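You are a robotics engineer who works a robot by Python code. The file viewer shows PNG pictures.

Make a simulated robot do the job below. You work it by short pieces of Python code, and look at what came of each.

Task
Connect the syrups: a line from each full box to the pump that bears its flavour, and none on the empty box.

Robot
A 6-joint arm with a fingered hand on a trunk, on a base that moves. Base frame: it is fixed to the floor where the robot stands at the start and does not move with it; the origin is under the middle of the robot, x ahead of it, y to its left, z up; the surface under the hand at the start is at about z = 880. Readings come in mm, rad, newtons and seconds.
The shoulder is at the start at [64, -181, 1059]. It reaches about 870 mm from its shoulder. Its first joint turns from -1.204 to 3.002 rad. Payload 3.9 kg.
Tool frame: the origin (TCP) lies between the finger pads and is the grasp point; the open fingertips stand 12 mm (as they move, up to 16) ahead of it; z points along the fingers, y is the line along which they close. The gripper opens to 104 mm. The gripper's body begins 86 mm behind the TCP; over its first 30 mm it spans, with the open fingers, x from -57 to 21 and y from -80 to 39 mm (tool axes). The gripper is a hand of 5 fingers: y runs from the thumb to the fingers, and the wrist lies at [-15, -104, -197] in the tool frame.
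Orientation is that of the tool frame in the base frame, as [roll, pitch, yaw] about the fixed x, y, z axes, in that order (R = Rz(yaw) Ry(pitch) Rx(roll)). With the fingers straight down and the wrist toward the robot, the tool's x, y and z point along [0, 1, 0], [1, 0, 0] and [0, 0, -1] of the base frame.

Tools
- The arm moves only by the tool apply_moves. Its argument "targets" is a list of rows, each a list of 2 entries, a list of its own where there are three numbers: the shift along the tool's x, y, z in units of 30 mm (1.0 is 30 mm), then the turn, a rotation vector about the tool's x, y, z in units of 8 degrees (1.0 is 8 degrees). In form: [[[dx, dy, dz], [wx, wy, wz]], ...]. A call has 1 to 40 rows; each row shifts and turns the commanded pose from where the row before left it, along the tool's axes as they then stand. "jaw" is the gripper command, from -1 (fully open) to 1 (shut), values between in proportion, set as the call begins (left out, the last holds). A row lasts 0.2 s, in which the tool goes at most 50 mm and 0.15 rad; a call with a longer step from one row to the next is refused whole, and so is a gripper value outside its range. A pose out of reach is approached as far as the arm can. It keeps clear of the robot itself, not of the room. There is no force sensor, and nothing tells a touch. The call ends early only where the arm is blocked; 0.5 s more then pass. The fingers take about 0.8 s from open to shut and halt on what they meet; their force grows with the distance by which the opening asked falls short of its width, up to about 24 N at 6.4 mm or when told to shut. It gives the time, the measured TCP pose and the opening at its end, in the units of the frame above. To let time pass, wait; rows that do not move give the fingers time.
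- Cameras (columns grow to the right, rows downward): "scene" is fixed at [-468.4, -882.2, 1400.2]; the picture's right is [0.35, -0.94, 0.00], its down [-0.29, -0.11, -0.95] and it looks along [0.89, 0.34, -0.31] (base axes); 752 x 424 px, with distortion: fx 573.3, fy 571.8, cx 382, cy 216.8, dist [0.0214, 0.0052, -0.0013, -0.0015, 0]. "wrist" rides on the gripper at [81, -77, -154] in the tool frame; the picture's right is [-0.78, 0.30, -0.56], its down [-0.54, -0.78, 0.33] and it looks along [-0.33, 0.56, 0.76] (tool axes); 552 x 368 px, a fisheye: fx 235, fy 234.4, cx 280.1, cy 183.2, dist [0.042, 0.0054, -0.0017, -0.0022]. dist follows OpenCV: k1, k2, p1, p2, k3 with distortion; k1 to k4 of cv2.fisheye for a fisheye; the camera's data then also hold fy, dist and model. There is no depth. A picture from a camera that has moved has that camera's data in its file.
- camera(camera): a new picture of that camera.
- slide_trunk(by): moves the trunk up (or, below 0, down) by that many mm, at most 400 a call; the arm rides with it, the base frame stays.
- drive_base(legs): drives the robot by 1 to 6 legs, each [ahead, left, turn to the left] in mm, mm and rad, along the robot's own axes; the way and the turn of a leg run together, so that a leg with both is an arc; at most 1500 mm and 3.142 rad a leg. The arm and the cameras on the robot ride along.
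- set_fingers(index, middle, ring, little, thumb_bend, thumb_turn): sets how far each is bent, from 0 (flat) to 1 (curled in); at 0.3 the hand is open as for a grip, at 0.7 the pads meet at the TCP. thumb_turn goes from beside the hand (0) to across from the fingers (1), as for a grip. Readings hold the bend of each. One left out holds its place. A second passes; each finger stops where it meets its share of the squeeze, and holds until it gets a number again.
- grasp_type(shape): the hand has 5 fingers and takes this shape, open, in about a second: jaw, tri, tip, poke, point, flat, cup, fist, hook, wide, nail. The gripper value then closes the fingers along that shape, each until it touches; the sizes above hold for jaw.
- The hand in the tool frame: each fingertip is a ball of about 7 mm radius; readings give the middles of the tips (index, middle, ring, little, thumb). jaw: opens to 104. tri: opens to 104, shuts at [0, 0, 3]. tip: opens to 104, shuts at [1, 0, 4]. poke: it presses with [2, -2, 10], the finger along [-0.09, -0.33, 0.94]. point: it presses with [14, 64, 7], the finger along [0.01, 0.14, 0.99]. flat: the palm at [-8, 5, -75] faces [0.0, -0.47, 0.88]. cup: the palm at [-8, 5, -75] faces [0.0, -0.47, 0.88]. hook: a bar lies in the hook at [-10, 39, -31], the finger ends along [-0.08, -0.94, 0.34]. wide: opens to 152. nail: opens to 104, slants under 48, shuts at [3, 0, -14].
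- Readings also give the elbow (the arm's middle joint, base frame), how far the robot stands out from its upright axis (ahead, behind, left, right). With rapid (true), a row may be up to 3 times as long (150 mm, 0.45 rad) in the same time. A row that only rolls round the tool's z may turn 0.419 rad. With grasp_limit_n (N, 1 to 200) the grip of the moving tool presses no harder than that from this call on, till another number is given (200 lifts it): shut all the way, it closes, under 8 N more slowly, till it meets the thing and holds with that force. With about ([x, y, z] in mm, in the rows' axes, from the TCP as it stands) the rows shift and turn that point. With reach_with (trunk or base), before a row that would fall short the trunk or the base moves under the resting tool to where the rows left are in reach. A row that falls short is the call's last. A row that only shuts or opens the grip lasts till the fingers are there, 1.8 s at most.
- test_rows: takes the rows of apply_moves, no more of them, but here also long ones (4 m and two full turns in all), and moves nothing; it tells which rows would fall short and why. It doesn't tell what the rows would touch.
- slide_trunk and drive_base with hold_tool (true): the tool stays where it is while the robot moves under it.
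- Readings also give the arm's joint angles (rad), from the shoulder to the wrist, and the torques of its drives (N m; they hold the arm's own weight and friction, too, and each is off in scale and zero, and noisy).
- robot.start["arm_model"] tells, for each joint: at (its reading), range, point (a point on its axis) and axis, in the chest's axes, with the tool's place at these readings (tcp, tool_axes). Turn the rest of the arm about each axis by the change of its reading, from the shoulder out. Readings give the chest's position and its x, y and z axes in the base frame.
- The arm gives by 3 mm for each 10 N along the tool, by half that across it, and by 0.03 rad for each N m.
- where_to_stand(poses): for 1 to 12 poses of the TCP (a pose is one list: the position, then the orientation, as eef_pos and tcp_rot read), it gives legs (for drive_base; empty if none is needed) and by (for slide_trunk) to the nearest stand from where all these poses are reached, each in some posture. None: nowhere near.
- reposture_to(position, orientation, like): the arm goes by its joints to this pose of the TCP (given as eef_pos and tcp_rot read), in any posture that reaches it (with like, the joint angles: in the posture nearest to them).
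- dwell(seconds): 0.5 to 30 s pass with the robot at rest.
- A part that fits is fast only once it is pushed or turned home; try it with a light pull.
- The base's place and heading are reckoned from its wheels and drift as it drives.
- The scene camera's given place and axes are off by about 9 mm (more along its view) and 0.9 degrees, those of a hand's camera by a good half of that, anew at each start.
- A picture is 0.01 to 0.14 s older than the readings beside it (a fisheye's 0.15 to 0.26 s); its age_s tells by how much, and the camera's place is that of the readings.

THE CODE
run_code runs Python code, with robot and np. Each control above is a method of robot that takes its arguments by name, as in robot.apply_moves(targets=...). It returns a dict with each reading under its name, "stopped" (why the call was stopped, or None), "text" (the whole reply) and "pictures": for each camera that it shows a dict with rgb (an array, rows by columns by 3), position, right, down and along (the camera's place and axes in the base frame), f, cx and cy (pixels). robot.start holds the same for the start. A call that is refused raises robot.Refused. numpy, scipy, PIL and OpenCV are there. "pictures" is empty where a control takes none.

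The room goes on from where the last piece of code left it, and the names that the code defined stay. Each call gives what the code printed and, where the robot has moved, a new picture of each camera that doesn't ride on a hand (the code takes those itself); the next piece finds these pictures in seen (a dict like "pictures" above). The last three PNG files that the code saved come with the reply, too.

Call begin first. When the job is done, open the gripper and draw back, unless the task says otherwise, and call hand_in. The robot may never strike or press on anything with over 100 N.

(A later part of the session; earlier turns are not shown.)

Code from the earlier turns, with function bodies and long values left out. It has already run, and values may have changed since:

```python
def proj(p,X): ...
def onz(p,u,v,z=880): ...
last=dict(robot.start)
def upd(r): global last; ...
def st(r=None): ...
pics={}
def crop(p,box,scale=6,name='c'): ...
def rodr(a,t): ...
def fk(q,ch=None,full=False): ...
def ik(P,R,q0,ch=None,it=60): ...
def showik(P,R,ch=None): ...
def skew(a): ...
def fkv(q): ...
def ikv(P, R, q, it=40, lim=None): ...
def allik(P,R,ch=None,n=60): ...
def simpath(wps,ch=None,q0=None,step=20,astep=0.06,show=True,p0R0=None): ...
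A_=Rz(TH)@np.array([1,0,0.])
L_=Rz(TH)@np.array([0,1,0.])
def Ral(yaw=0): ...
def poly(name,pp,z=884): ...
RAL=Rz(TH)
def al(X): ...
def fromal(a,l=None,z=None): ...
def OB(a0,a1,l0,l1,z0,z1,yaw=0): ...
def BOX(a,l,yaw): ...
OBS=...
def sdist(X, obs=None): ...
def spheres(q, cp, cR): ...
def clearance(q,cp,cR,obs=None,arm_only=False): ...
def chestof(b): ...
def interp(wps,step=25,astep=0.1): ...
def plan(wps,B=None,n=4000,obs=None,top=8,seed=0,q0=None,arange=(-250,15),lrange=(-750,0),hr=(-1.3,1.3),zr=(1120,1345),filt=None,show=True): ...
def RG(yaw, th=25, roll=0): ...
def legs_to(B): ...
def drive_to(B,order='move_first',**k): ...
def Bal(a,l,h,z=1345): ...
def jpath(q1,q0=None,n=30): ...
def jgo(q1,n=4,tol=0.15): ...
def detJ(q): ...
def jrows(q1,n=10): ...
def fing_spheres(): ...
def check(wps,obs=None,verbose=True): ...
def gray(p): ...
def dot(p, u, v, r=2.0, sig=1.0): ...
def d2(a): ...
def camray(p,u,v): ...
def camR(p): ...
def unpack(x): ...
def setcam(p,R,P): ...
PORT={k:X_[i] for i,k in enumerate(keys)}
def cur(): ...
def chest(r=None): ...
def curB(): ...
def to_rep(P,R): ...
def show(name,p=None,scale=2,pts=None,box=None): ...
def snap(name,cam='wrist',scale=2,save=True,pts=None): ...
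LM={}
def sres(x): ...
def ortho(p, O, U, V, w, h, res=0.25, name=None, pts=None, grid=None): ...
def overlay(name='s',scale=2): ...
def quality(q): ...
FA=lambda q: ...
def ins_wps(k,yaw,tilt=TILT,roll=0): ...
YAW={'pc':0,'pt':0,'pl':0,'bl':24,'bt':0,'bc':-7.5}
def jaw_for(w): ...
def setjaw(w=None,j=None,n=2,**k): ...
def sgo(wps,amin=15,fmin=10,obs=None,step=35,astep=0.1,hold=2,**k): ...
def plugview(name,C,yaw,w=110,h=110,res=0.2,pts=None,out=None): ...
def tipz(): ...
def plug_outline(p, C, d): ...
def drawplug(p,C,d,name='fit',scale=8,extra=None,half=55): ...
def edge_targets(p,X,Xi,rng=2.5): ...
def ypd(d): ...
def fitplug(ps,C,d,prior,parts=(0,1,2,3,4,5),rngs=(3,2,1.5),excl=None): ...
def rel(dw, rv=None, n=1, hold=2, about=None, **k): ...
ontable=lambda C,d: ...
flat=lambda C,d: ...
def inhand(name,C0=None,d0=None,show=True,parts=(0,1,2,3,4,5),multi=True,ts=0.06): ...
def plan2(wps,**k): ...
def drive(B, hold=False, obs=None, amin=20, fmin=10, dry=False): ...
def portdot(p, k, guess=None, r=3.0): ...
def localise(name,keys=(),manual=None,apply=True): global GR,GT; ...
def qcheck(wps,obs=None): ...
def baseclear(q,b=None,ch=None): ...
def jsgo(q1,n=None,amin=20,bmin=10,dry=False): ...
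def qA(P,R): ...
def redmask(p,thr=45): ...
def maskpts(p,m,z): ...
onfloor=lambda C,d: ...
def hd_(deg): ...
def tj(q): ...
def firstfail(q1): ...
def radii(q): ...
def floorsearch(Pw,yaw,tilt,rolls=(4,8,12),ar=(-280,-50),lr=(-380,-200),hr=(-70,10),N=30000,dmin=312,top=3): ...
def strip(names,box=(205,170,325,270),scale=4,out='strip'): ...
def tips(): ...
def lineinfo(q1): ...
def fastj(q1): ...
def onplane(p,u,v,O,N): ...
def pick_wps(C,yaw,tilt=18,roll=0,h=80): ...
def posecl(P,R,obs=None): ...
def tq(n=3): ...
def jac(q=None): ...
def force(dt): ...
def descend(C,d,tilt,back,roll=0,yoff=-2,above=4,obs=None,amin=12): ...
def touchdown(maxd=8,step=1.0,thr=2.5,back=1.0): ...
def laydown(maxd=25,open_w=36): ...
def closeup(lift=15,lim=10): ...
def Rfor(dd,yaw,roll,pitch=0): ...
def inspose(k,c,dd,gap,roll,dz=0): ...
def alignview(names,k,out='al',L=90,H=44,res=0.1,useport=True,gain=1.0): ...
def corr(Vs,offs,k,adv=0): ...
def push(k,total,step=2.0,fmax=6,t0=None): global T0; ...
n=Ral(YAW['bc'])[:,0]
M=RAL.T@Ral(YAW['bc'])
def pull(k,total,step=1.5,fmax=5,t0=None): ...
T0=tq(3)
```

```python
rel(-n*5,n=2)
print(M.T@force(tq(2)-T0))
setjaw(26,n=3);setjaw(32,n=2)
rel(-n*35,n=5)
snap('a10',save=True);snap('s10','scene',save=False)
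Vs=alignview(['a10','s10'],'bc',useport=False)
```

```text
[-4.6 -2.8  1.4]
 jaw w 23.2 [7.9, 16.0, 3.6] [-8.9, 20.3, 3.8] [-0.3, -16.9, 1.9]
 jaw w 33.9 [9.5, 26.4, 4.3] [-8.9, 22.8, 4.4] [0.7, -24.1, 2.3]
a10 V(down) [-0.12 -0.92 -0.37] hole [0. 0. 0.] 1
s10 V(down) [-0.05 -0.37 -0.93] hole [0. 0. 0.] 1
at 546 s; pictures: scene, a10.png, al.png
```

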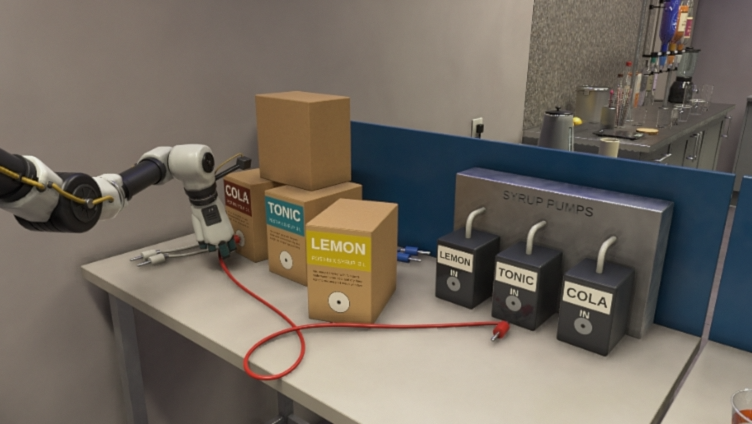

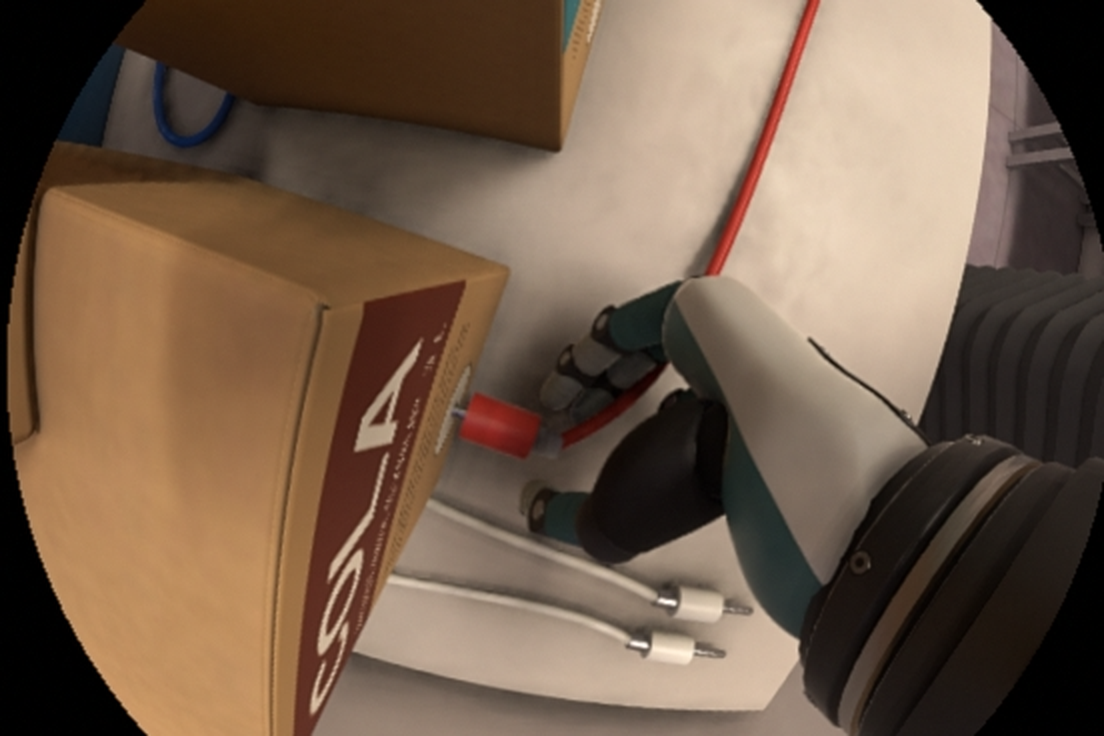

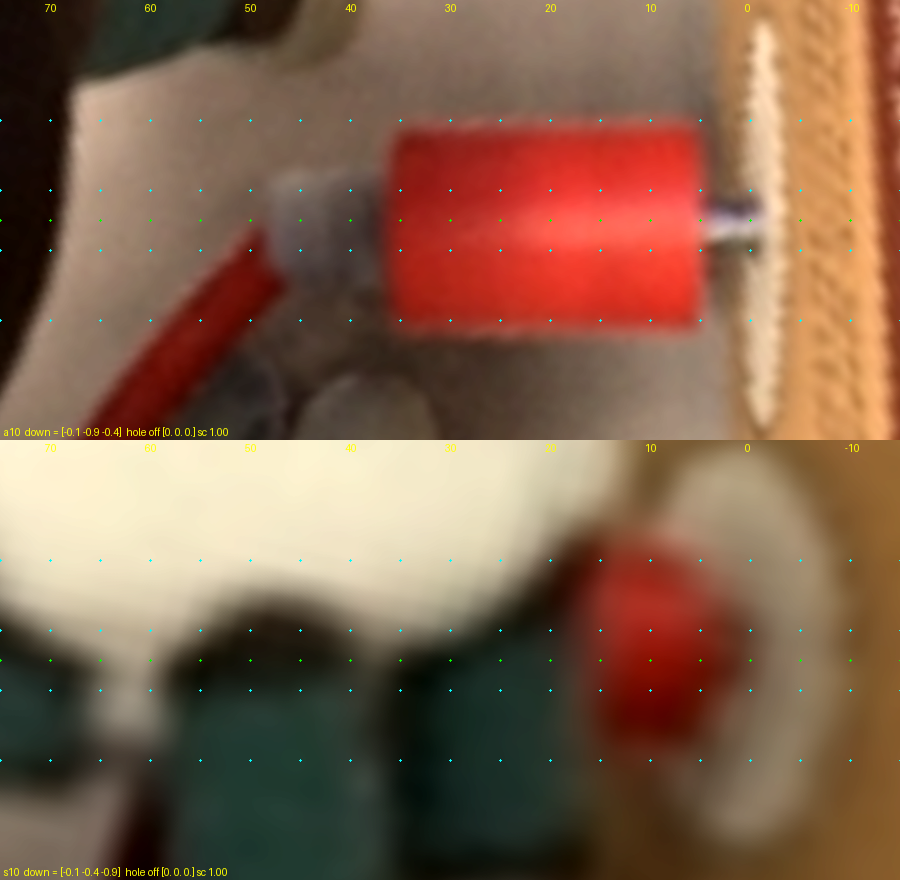

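```python
rel(-n*5-Ral(YAW['bc'])[:,1]*1.0,n=2)
T0=tq(3)
setjaw(20,n=2,grasp_limit_n=8); setjaw(11,n=4,grasp_limit_n=8)
print(M.T@force(tq(2)-T0))
snap('a12',save=True)
Vs=alignview(['a12'],'bc',useport=False)
```

```text
jaw w 19.4 [8.0, 15.6, 4.4] [-8.7, 17.3, 3.6] [0.1, -17.7, 3.9]
 jaw w 9.8 [7.3, 12.1, 4.7] [-9.5, 14.3, 3.4] [-0.6, -13.5, 3.0]
[ 0.  -0.5 -1.5]
a12 V(down) [-0.11 -0.92 -0.37] hole [0. 0. 0.] 1
at 552 s; pictures: scene, a12.png, al.png
```

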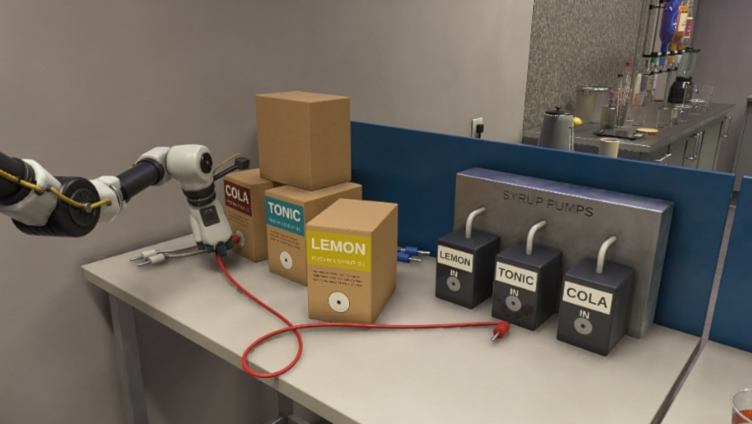

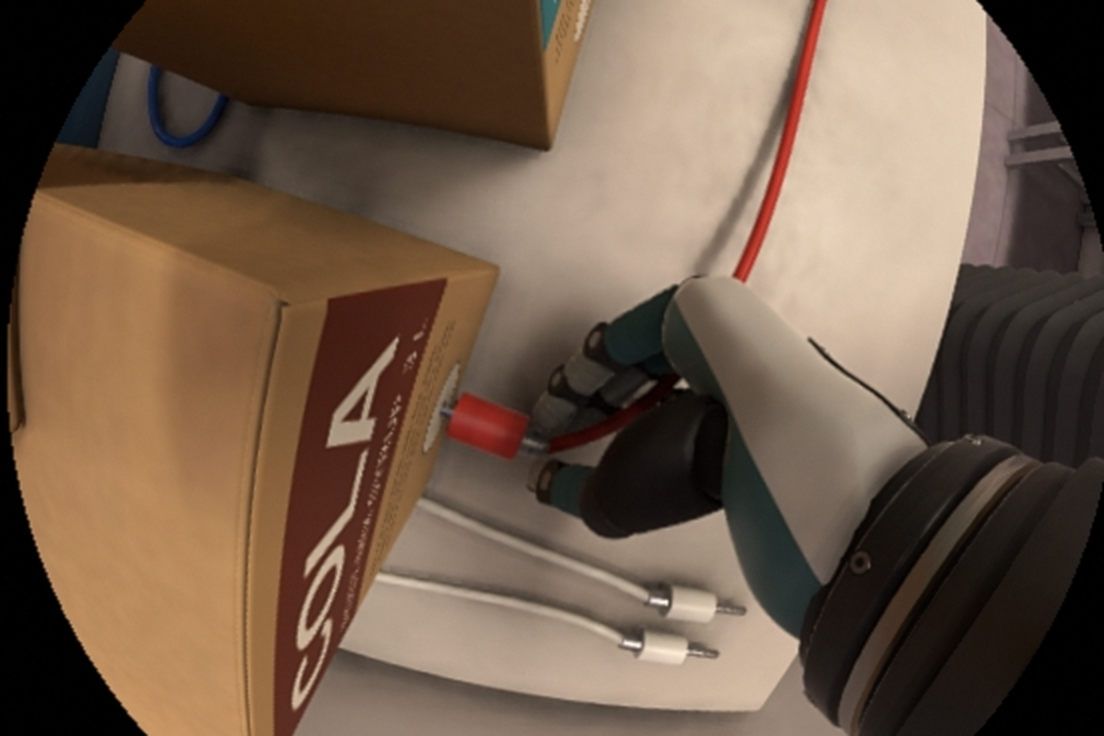

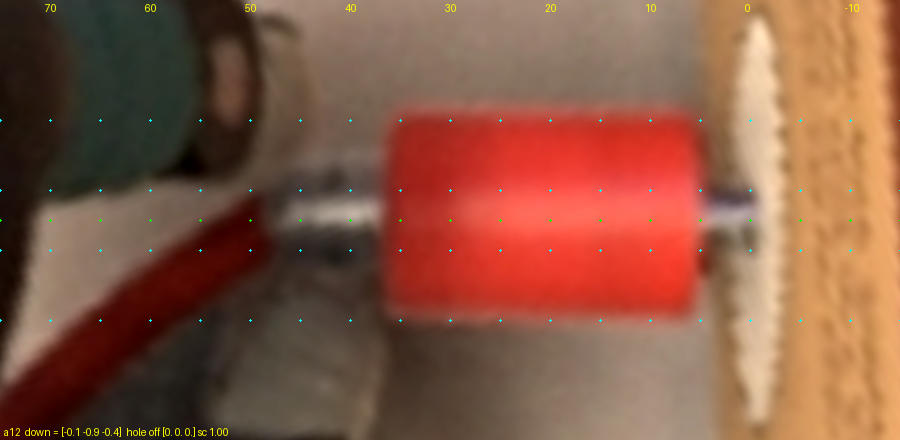

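```python
setjaw(j=1,n=3,grasp_limit_n=10)
push('bc',12,step=1.5,fmax=16,t0=T0)
snap('a11',save=False);snap('s11','scene',save=False);tips()
Vs=alignview(['a11','s11'],'bc',useport=False)
```

```text
jaw w 0.2 [9.1, 7.9, 5.7] [-7.7, 8.8, 4.7] [0.2, -8.3, 4.7]
  push 1.5 F(axial,left,up) [-2.9 -1.8 -0.7] tcp-port [-51.6  -6.5   5.3] w 0.2
  push 3.0 F(axial,left,up) [-2.9 -1.8 -0.9] tcp-port [-50.1  -7.3   4.2] w 0.2
  push 4.5 F(axial,left,up) [-5.1 -2.  -1.3] tcp-port [-49.8  -7.5   4.1] w 0.2
  push 6.0 F(axial,left,up) [-6.7 -1.4 -1.8] tcp-port [-49.8  -7.3   4.5] w 0.2
  push 7.5 F(axial,left,up) [-8.1 -1.8 -1.2] tcp-port [-49.6  -7.3   4.4] w 0.2
  push 9.0 F(axial,left,up) [-9.5 -1.8 -1.6] tcp-port [-49.2  -7.5   4.2] w 0.2
  push 10.5 F(axial,left,up) [-9.2 -1.3 -2. ] tcp-port [-47.4  -7.4   5.1] w 0.2
  push 12.0 F(axial,left,up) [-10.1  -1.5  -1.7] tcp-port [-47.1  -7.5   4.9] w 0.2
 w 0.2 [8.4, 7.0, 4.9] [-7.7, 8.8, 4.7] [0.2, -8.3, 4.7]
a11 V(down) [-0.11 -0.92 -0.38] hole [0. 0. 0.] 1
s11 V(down) [-0.05 -0.37 -0.93] hole [0. 0. 0.] 1
at 560 s; pictures: scene, al.png
```

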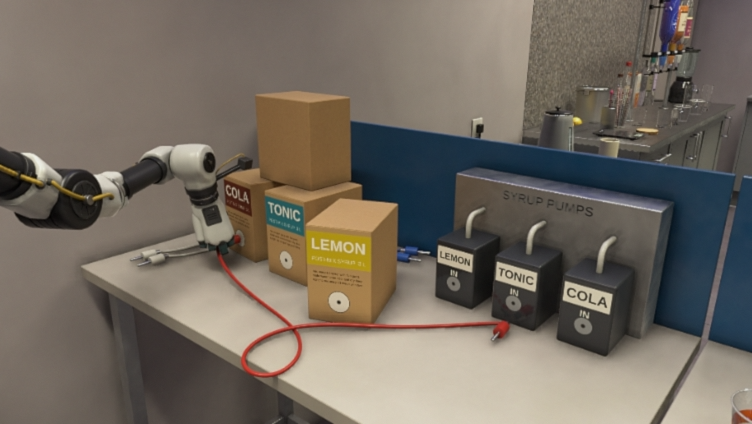

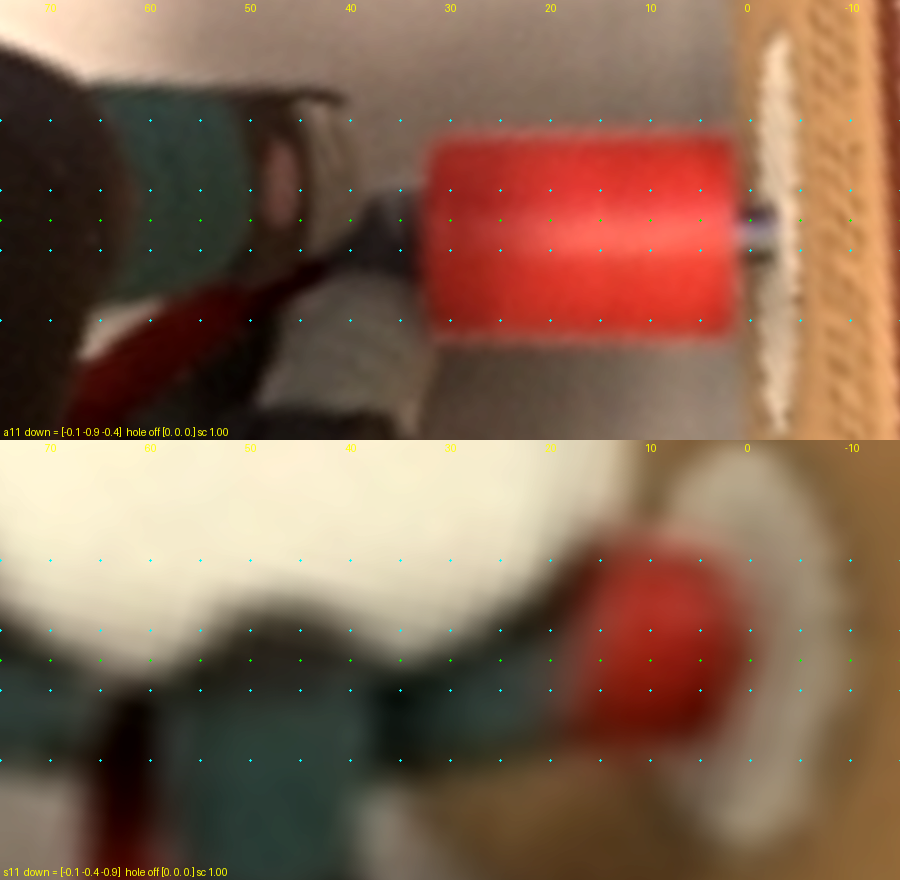

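```python
push('bc',12,step=1.5,fmax=17,t0=T0)
snap('a11',save=False);snap('s11','scene',save=False);tips()
Vs=alignview(['a11','s11'],'bc',useport=False)
```

```text
push 1.5 F(axial,left,up) [-10.5  -1.6  -2.5] tcp-port [-46.1  -6.9   5. ] w 0.2
  push 3.0 F(axial,left,up) [-10.   -1.2  -1.4] tcp-port [-42.8  -8.2   4.3] w 0.2
  push 4.5 F(axial,left,up) [-10.4  -0.3  -2.2] tcp-port [-43.3  -6.9   5.5] w 0.2
  push 6.0 F(axial,left,up) [-9.9 -1.1 -3. ] tcp-port [-41.9  -7.8   4.3] w 0.2
  push 7.5 F(axial,left,up) [-9.1 -0.7 -2. ] tcp-port [-38.6  -7.7   4.7] w 0.2
  push 9.0 F(axial,left,up) [-11.1  -0.5  -2. ] tcp-port [-38.5  -7.9   4.6] w 0.2
  push 10.5 F(axial,left,up) [-10.4  -1.1  -0.5] tcp-port [-35.   -7.4   4.8] w 0.2
  push 12.0 F(axial,left,up) [-10.3  -1.3  -2.1] tcp-port [-34.9  -7.4   4.9] w 0.2
 w 0.2 [8.4, 7.0, 4.9] [-8.6, 7.9, 5.4] [-0.4, -9.1, 4.2]
a11 V(down) [-0.11 -0.92 -0.37] hole [0. 0. 0.] 1
s11 V(down) [-0.05 -0.37 -0.93] hole [0. 0. 0.] 1
at 567 s; pictures: scene, al.png
```

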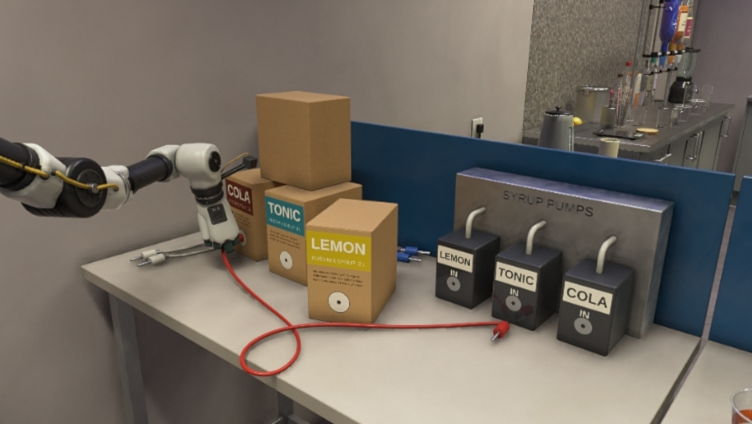

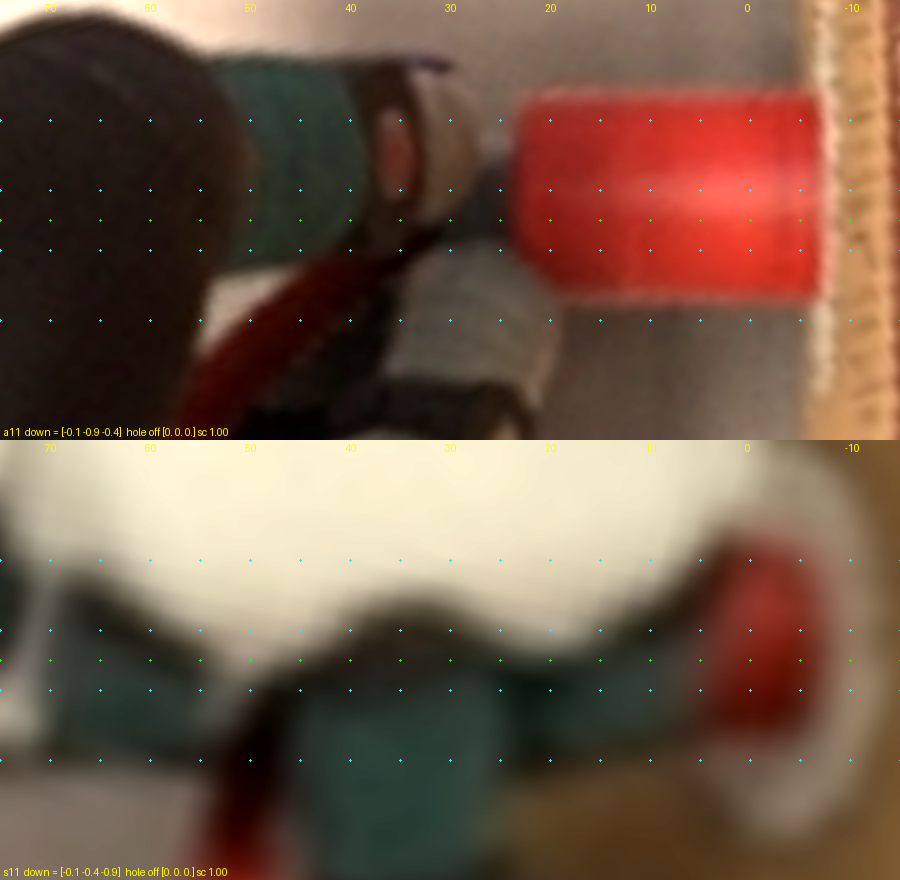

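```python
rel(-n*11,n=3)
print(M.T@force(tq(2)-T0))
setjaw(20,n=3);setjaw(40,n=2)
rel(-n*10+np.array([0,0,10]),n=2)
P,R=cur()
sgo([(P-n*15+np.array([0,0,30.]),R),(P-n*40+np.array([0,0,50.]),R)],fmin=3,step=12)
snap('a10',save=True);snap('s10','scene',save=True)
Vs=alignview(['a10','s10'],'bc',useport=False)
```

```text
[ 1.1 -2.3  0.7]
 jaw w 20.3 [9.3, 17.1, 4.0] [-8.7, 18.6, 4.8] [-0.2, -16.9, 2.7]
 jaw w 41.3 [9.4, 27.2, 3.1] [-9.2, 28.3, 3.4] [0.7, -28.4, 3.2]
 chk ok True s 0.28 m 0.31 arm {'table': 48, 'cola': 29, 'tonic': 50, 'empty': 53} fing {'table': 24, 'cola': 30} [ 0.69  0.    1.26 -0.07 -1.69  2.49]
 at [515.4  93.4 989.5] err [ 0.2  0.9 -1.6] rot err deg [ 0.2 -0.3 -0.1] w 42.7
a10 V(down) [-0.12 -0.95 -0.29] hole [0. 0. 0.] 1
s10 V(down) [-0.05 -0.37 -0.93] hole [0. 0. 0.] 1
at 574 s; pictures: scene, a10.png, s10.png, al.png
```

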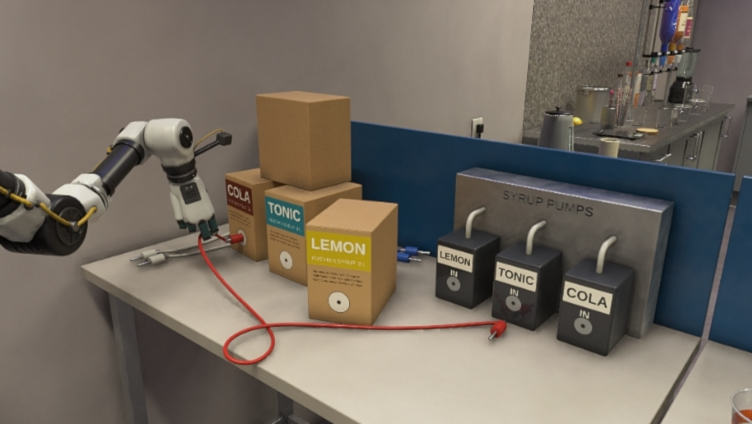

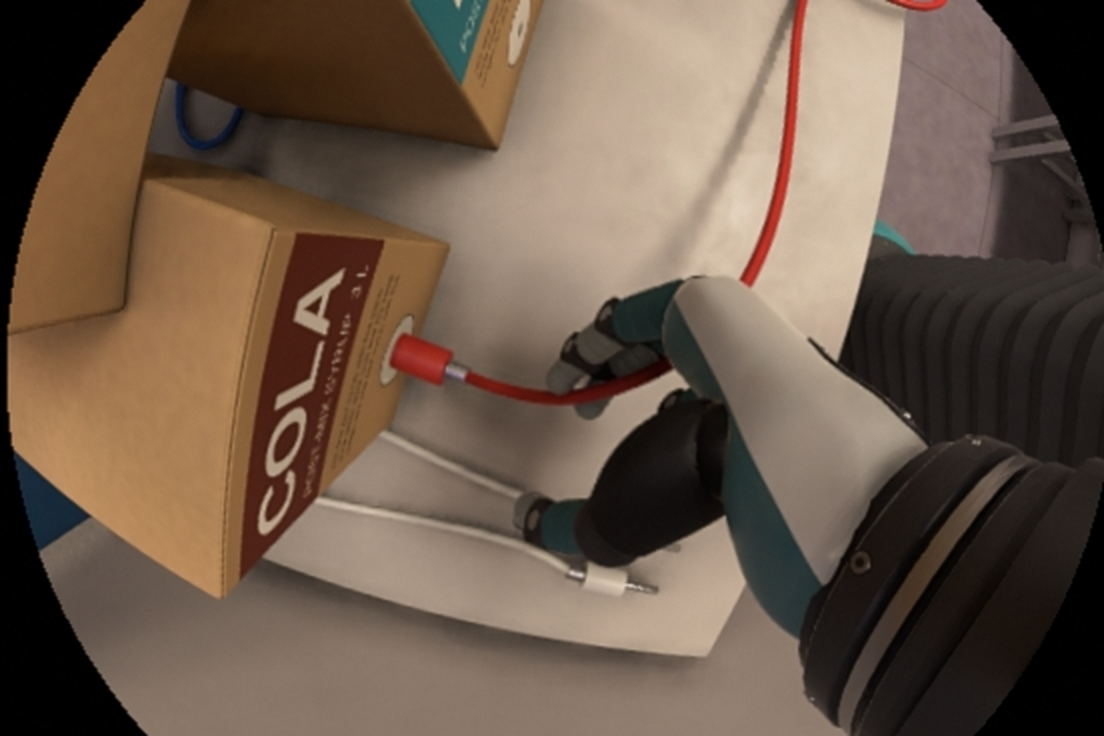

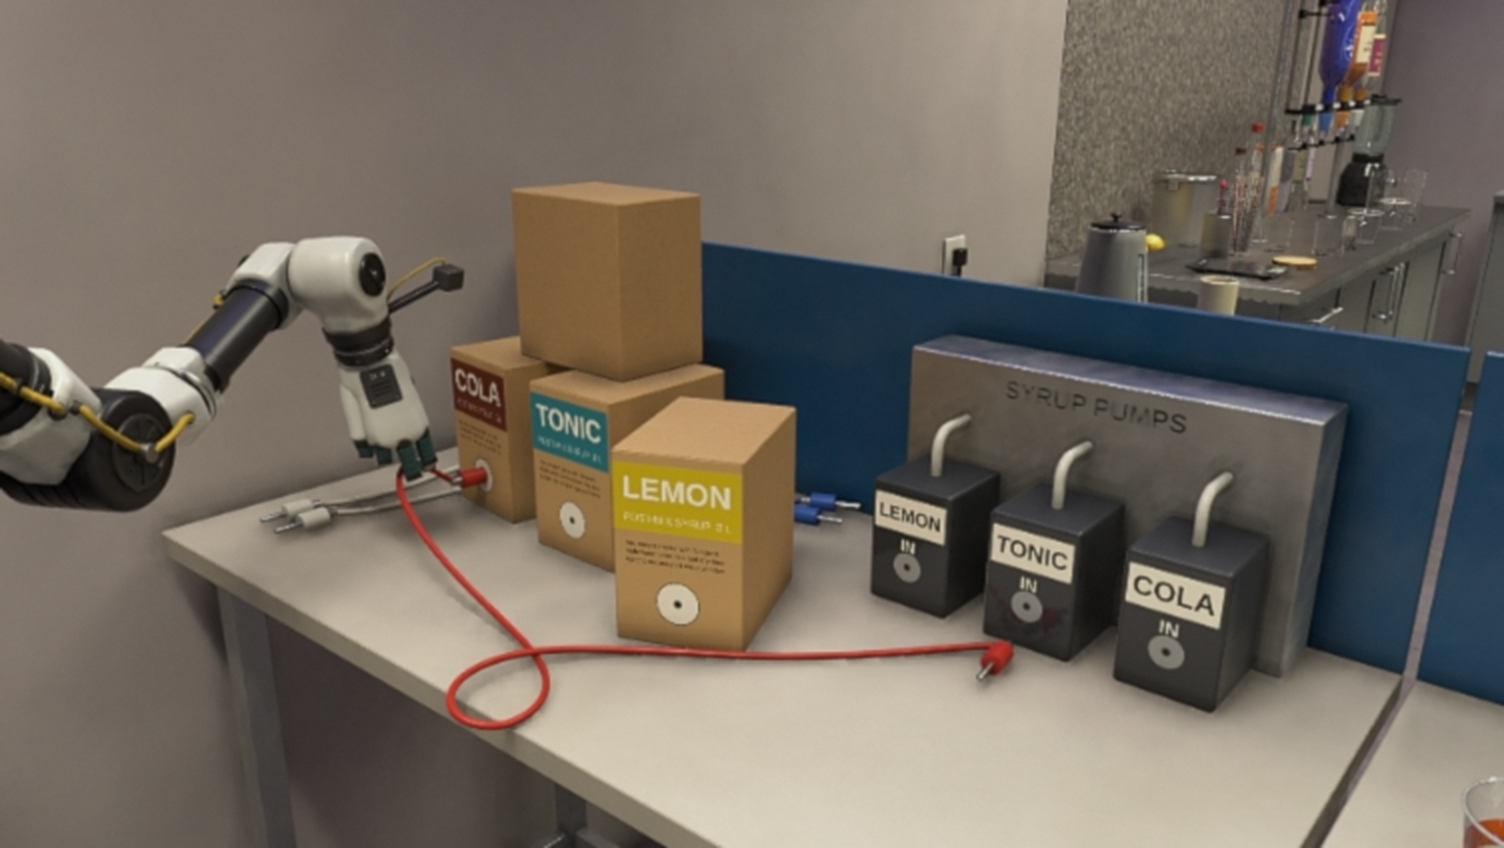

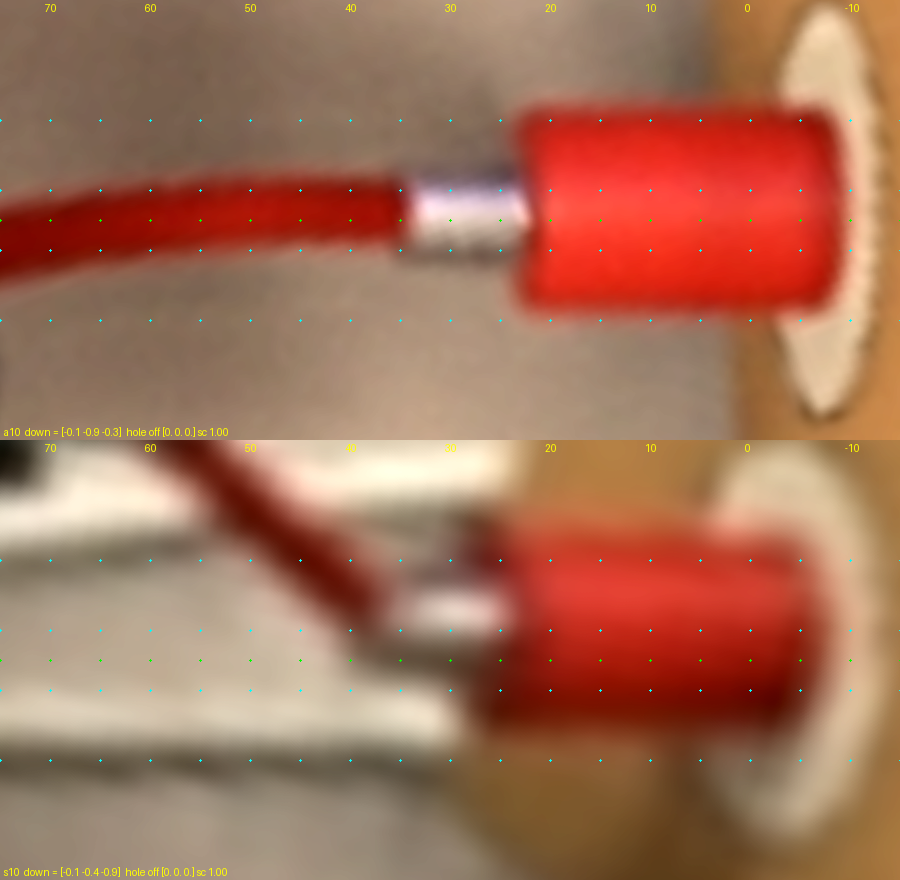

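```python
setjaw(80,n=4)
P,R=cur()
sgo([(fromal(512,80,975),RG(10,20,15)),(fromal(505,70,975),RG(25,20,0))],fmin=3,step=12,astep=0.06)
snap('a10',save=True);snap('s10','scene',save=False)
```

```text
jaw w 82.6 [9.2, 48.1, 3.5] [-9.0, 46.3, 4.3] [0.3, -49.2, 3.1]
 chk ok True s 0.32 m 0.26 arm {} fing {} [ 0.66 -0.15  1.04 -0.81 -1.51  1.84]
 at [507.   69.6 975.7] err [ 2.  -0.4  0.7] rot err deg [0.1 0.2 0.2] w 83.3
at 581 s; pictures: scene, a10.png
```

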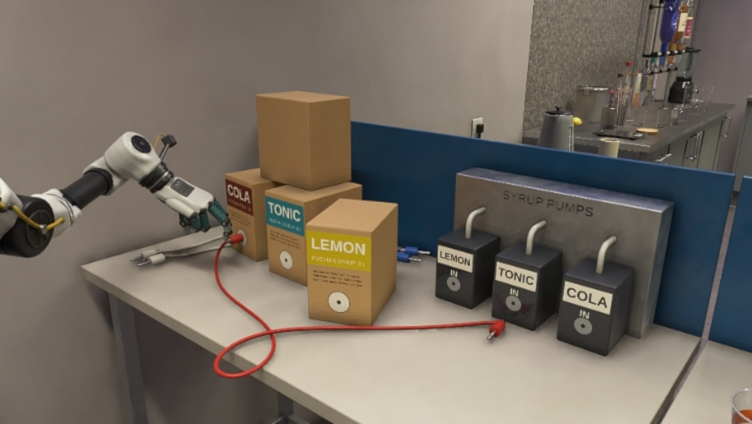

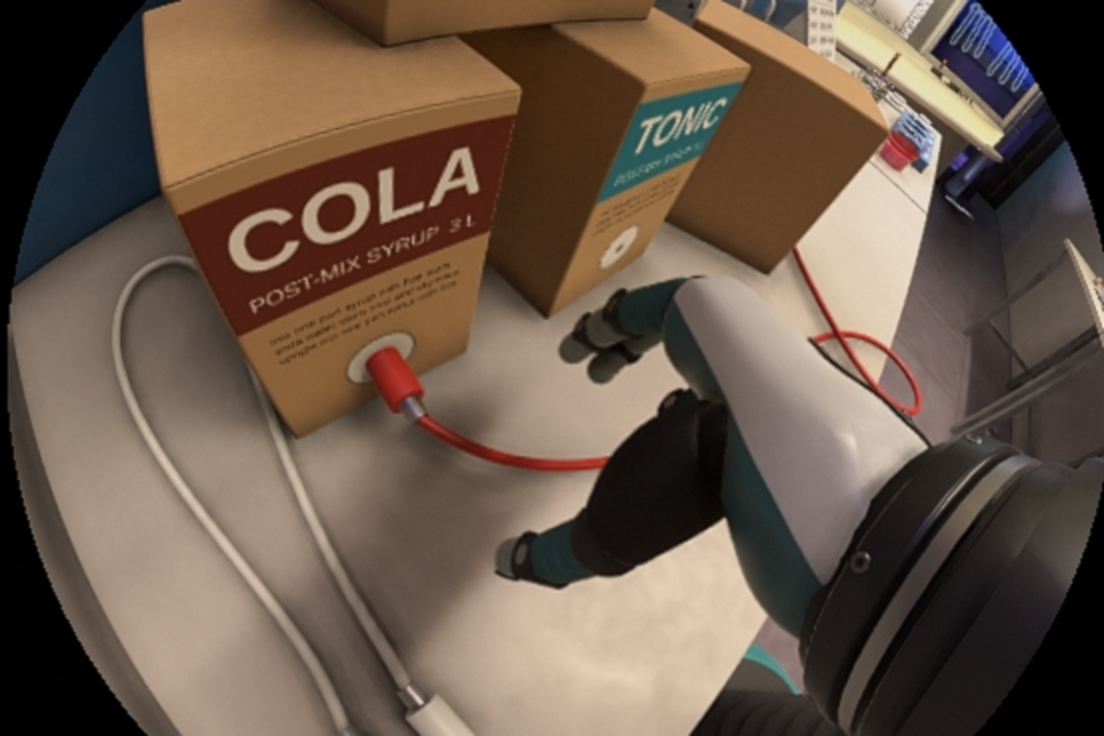

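```python
sh=Ral(-7.1)[:,0]*7
PORT['bc']=PORT['bc']+sh
for k in list(LM):
    if k[0]=='C': LM[k]=LM[k]+sh
c0,h0,y0=OBS['cola'];OBS['cola']=(c0+np.array([8,0,0]),h0,-7.1)
sgo([(fromal(480,40,1010),RG(50,20,0)),(fromal(440,-60,1100),RG(85,15,0))])
snap('s_a','scene',save=False);p=pics['s_a']
crop(p,(470,305,530,350),12,'c')
def wpsB(y0,y1,tilt,end=(590,-740)):
    return [(fromal(668,-552,960),RG(y0,tilt,0)),(fromal(668,-552,896),RG(y0,tilt,0)),(fromal(620,-570,1000),RG(y0+30,tilt,0)),(fromal(580,-660,1050),RG((y0+y1)/2+10,tilt,0)),(fromal(*end,1000),RG(y1,tilt,0)),(fromal(*end,896),RG(y1,tilt,0))]
for y1 in (130,150,170):
    print(y1);plan2(wpsB(20,y1,12),arange=(-290,15),lrange=(-900,-100),top=2,n=3000)
```

```text
chk ok True s 0.24 m 0.26 arm {} fing {} [ 0.32  0.49  2.1   0.27 -1.73  0.86]
 at [ 439.6  -58.7 1098.9] err [-0.4  1.3 -1.1] rot err deg [-0.3 -0.4 -0.4] w 83.4
130
a,l [ -27.7 -454.1] h 0.01 z 1321 | sc 1.00 s 0.23 m 0.38 cl 47 [ 0.8  -0.03  0.88 -0.66 -1.49  1.64] [ 0.43  0.74  1.13  1.22 -1.26 -0.64]
a,l [ -46.6 -420.9] h -0.02 z 1247 | sc 0.97 s 0.21 m 0.28 cl 47 [ 0.91  0.02  0.96 -0.62 -1.6   1.49] [ 0.6   0.81  1.12  1.23 -1.41 -0.63]
150
a,l [ -13.9 -522.8] h 0.08 z 1321 | sc 0.93 s 0.23 m 0.33 cl 43 [ 0.78 -0.07  0.9  -0.71 -1.56  1.72] [ 0.41  0.73  1.19  1.29 -1.41 -0.83]
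a,l [ -20.7 -562.1] h 0.18 z 1345 | sc 0.92 s 0.18 m 0.38 cl 43 [ 0.79 -0.03  0.81 -0.69 -1.53  1.83] [ 0.28  0.78  1.24  1.34 -1.28 -0.77]
170
a,l [ -19.8 -575.3] h 0.21 z 1345 | sc 0.98 s 0.18 m 0.38 cl 47 [ 0.78 -0.02  0.81 -0.68 -1.55  1.84] [ 0.48  0.72  1.    1.3  -1.54 -1.15]
a,l [ -16.4 -590.7] h 0.24 z 1345 | sc 0.98 s 0.18 m 0.38 cl 47 [ 0.78 -0.02  0.82 -0.68 -1.57  1.86] [ 0.41  0.74  1.09  1.34 -1.51 -1.09]
at 584 s; pictures: scene, c.png
```

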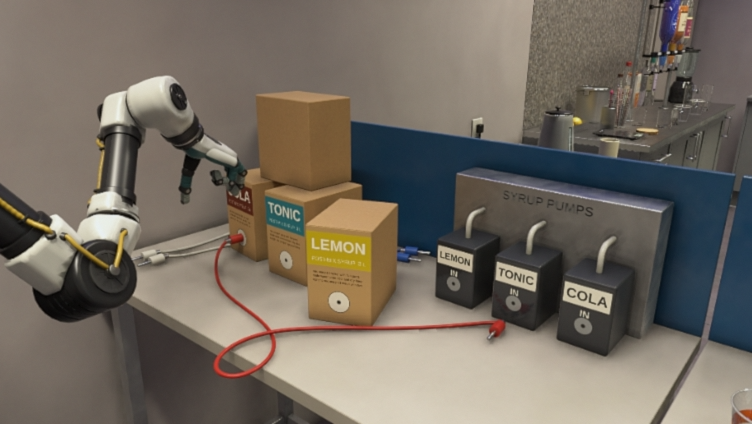

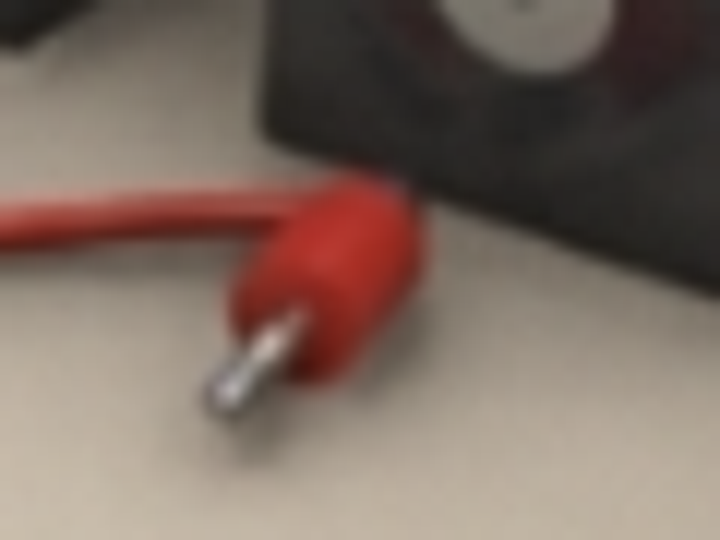

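```python
print(last['stands out'])
sgo([(fromal(450,-60,1160),RG(80,12,0))])
B=curB()
if drive(Bal(-140,-555,B[2])):
    drive(Bal(-22,-555,0.19))
    if last['trunk travel left (down, up)'][1]>5: upd(robot.slide_trunk(by=float(last['trunk travel left (down, up)'][1])))
    st();snap('w_a')
```

```text
[541.0, 320.0, 285.0, 426.0]
 chk ok True s 0.24 m 0.04 arm {} fing {} [ 0.54  0.39  2.05  0.13 -1.96  0.77]
 at [ 450.   -60.8 1160.1] err [-0.  -0.8  0.1] rot err deg [0.  0.2 0.4] w 83.4
 drive chk s 0.25 m 0.04 {} {} tcp end [ 462.1 -602.3 1164.2] [ 0.55  0.39  2.04  0.13 -1.96  0.77]
 base [-138.7 -571.8] 0.2 tcp [ 464.8 -622.2 1161.1] stop None w 83.4
 drive chk s 0.25 m 0.04 {} {} tcp end [ 577.9 -613.5 1165.7] [ 0.55  0.38  2.05  0.12 -1.97  0.77]
 base [ -24.7 -557.1] 0.199 tcp [ 585.2 -607.2 1159.2] stop None w 83.4
t 593.0 pos [334.3, -773.3, 1165.8] rot [-3.138, -0.209, 1.036] w 83.4 stop None 
  q [0.55, 0.389, 0.0, 2.044, 0.129, -1.967, 0.77] tau [11.75, 4.05, -0.03, 5.89, -0.54, 0.31, 0.04] elbow [34.5, -780.7, 1105.6]
at 593 s; pictures: scene, w_a.png
```

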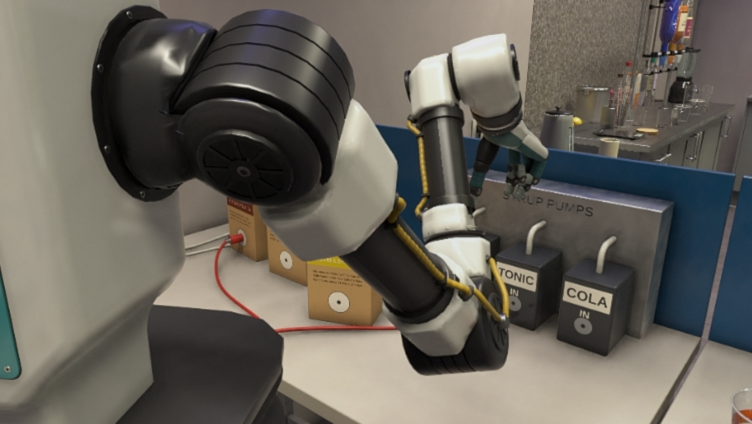

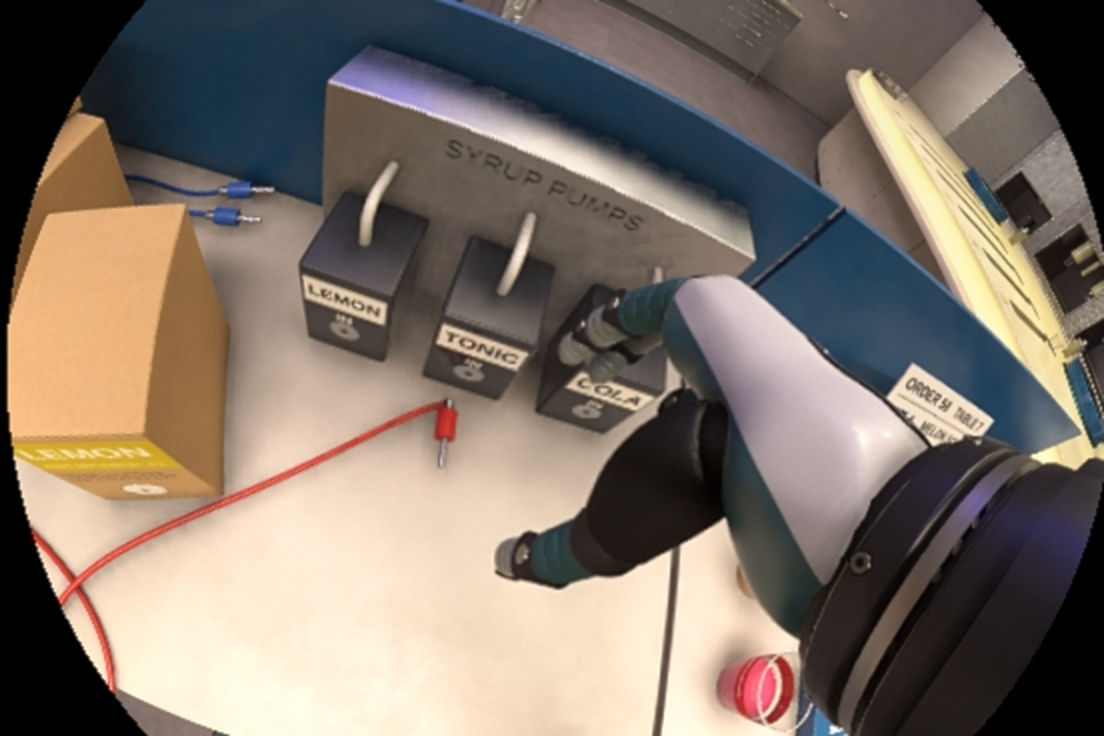

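```python
p=pics['w_a']
for k in LM:
    if k[0] in 'LP': print(k,al(LM[k]).round(),(proj(p,LM[k])[0]*2+0.5).round())
for k in ('pl','pt','pc','bl'):
    u,X,sc=portdot(p,k);print(k,u*2+0.5,al(X-PORT[k]),round(sc,2),(proj(p,PORT[k])[0]*2+0.5).round())
```

```text
Ltfl [ 490. -265. 1070.] [-32. 439.]
Ltfr [ 541. -377. 1069.] [120. 431.]
Ltbl [ 648. -196. 1073.] [ 28. 217.]
Ltbr [ 699. -308. 1072.] [164. 203.]
Lbfl [ 493. -265.  885.] [ 94. 498.]
Lbfr [ 542. -376.  883.] [208. 494.]
PLbl [ 724. -391.  887.] [293. 334.]
PLbr [ 726. -478.  886.] [368. 359.]
PCbr [ 725. -735.  887.] [591. 432.]
pl [343.7 330.9] [ -0.  -17.5   6.4] 0.56 [327. 328.]
pt [467.9 373.3] [ -0.  -15.9   4.4] 0.59 [452. 370.]
pc [585.9 411.8] [  0.  -14.4   2.7] 0.58 [572. 409.]
bl [144.9 490.1] [  5.3 -11.9  -7.5] 0.77 [128. 489.]
at 593 s; pictures: none, as the robot has not moved
```

```python
localise('w_a',['pl','pt','pc','bl'],manual={'Ltfr':(146,434),'Ltbr':(185,204),'Lbfr':(222,495),'PLbr':(385,361),'PCbr':(604,434)})
p=pics['w_a']
C=onz(p,*d2((447,423)),892.5);tp=onz(p,*d2((441,466)),892.5);d=(tp-C)/np.linalg.norm(tp-C);print(al(C),ypd(d))
C,d,e=fitplug(['w_a'],C,d,ontable);print(al(C),ypd(d),e)
yw=ypd(d)[0]+180
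for tilt in (5,12,20):
  for roll in (0,10):
    print(tilt,roll,*posecl(np.r_[C[:2],896],RG(yw,tilt,roll)))
```

```text
pl sc 0.56 off [ -0.  -17.5   6.4]
   pt sc 0.59 off [ -0.  -15.9   4.4]
   pc sc 0.58 off [  0.  -14.4   2.7]
   bl sc 0.77 off [  5.3 -11.9  -7.5]
 localise base shift [-3.4 10.9  1.2] yaw 0.41 tcp shift [-3.  15.3  1.2] res px [[0.3, 0.0], [0.0, -0.1], [0.2, -0.1], [-0.2, 0.0], [-1.2, -0.2], [-0.4, 0.6], [0.8, 0.0], [-0.7, 0.3], [-0.3, 0.1]]
[ 679.4 -560.8  892.5] (-172.5, 0.0)
[ 677.2 -559.9  892.5] (-169.6, -0.0) 0.28
5 0 noIK {'table': 0, 'pumps': 18, 'apron': 33}
5 10 s 0.00 m 0.07 {'table': 33, 'pumps': 24, 'tubes': 4} {'table': -8, 'pumps': 17, 'apron': 25} [ 1.08  0.1   0.1  -0.45 -1.27  2.03]
12 0 s 0.10 m 0.30 {'table': 34, 'pumps': 27, 'tubes': 29} {'table': -1, 'pumps': 20, 'apron': 32} [ 0.91  0.04  0.33 -0.67 -1.35  2.15]
12 10 s 0.18 m 0.49 {'table': 30, 'pumps': 31, 'tubes': 23} {'table': -9, 'pumps': 20, 'apron': 24} [ 0.82  0.09  0.59 -0.45 -1.4   2.03]
20 0 s 0.20 m 0.43 {'table': 30} {'table': -2, 'pumps': 20, 'apron': 31} [ 0.75  0.03  0.61 -0.72 -1.35  2.19]
20 10 s 0.26 m 0.48 {'table': 25} {'table': -10, 'pumps': 20, 'apron': 23} [ 0.69  0.08  0.78 -0.5  -1.37  2.1 ]
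at 593 s; pictures: none, as the robot has not moved
```

```python
setjaw(27)
ok=sgo([(fromal(630,-590,1050),RG(45,16,0)),(fromal(668,-562,945),RG(10,16,0))])
snap('b1')
C,d,e=fitplug(['b1'],C,d,ontable);print(al(C),ypd(d),e)
ortho('b1',C,-L_,-A_,160,160,0.2,name='o',grid=10);
```

```text
jaw w 26.7 [9.1, 20.2, 4.2] [-8.1, 21.5, 4.2] [-0.5, -22.1, 3.2]
 chk ok True s 0.25 m 0.04 arm {'pumps': 49} fing {'pumps': 34} [ 0.73  0.03  0.83 -0.67 -1.56  2.02]
 at [ 667.6 -561.2  946.9] err [-0.4  0.8  1.9] rot err deg [ 0.1  0.4 -0.3] w 26.7
[ 681.5 -561.9  892.4] (-170.1, -0.1) 0.22
at 598 s; pictures: scene, b1.png, o.png
```

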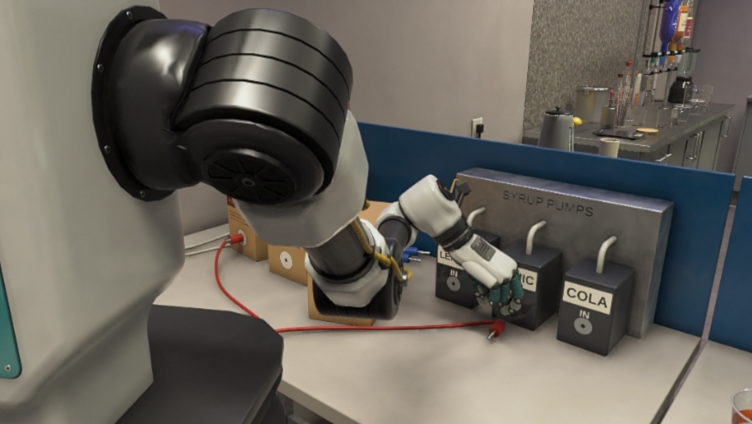

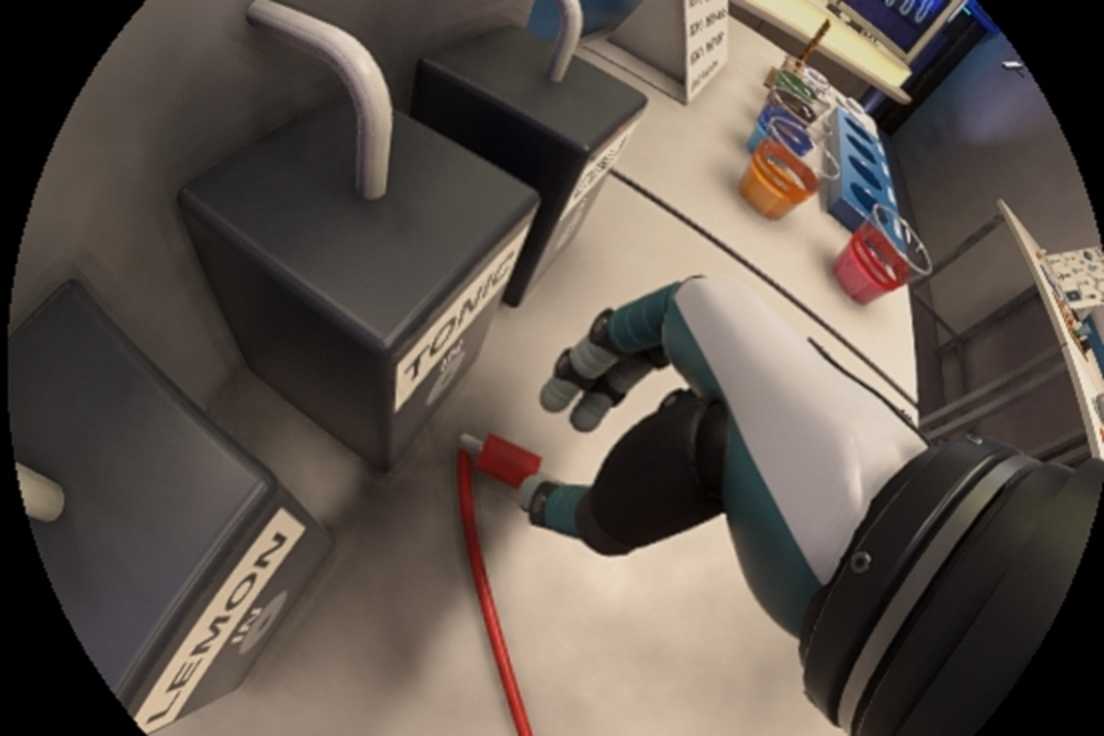

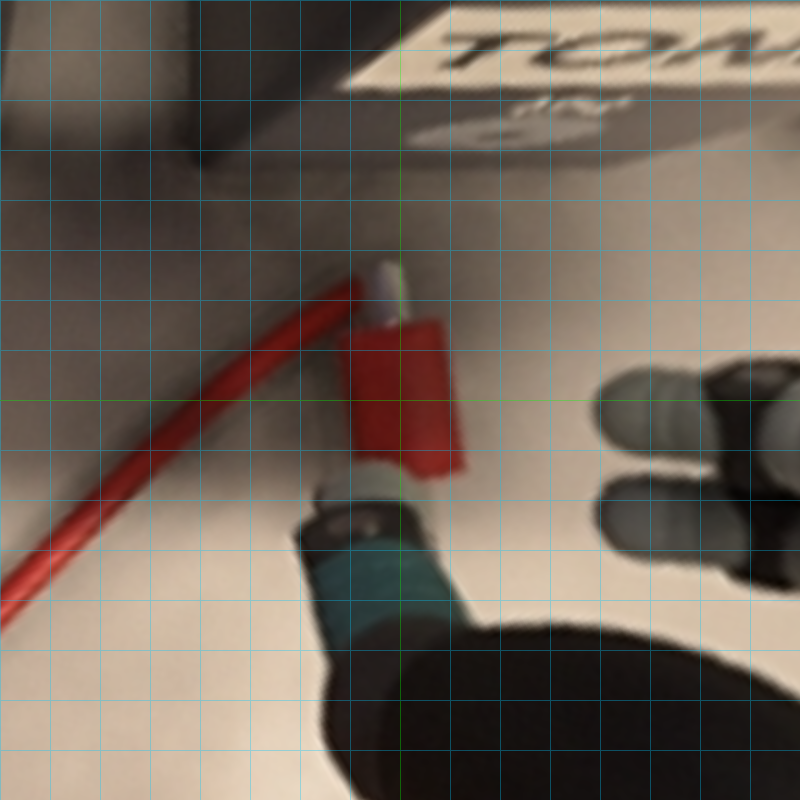

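```python
if descend(C,-d,15,2,yoff=-1.5):
    touchdown(maxd=8,thr=2.0,back=0.3); snap('b2',save=False)
    C1,d1,e=fitplug(['b2'],C,d,ontable);P,R=cur();print('plug in tool',R.T@(C1-P),R.T@d1,e)
    closeup(20)
    snap('b3');tips()
```

```text
chk ok True s 0.16 m 0.44 arm {'table': 38, 'lemon': 52, 'pumps': 35, 'tubes': 35} fing {'table': 1, 'pumps': 22, 'apron': 35} [ 0.82  0.05  0.51 -0.67 -1.38  2.14]
 at [ 681.2 -564.4  899.1] err [ 1.4 -0.6 -0.8] rot err deg [ 0.2 -0.3  0.4] w 26.7
  down 1.0 F [ 0.3 -0.2 -0.2] z 899.1
  down 2.0 F [ 0.2 -0.1 -0. ] z 897.1
  down 3.0 F [ 0.  -0.   0.2] z 896.5
  down 4.0 F [0.2 0.  0.3] z 896.0
  down 5.0 F [ 0.1 -0.2  0.1] z 895.9
  down 6.0 F [ 0.5 -0.3  2.9] z 895.3
plug in tool [-0.3 -5.   3.5] [-1.  -0.  -0.3] 0.11
 jaw w 21.3 [8.7, 17.4, 2.8] [-7.8, 16.5, 3.2] [0.1, -15.1, 2.0]
 jaw w 22.1 [8.5, 15.4, 3.3] [-7.8, 16.5, 3.2] [0.1, -15.1, 2.0]
 w 22.1 [8.5, 15.4, 3.3] [-8.1, 17.3, 3.6] [0.1, -15.1, 2.0]
at 613 s; pictures: scene, b3.png
```

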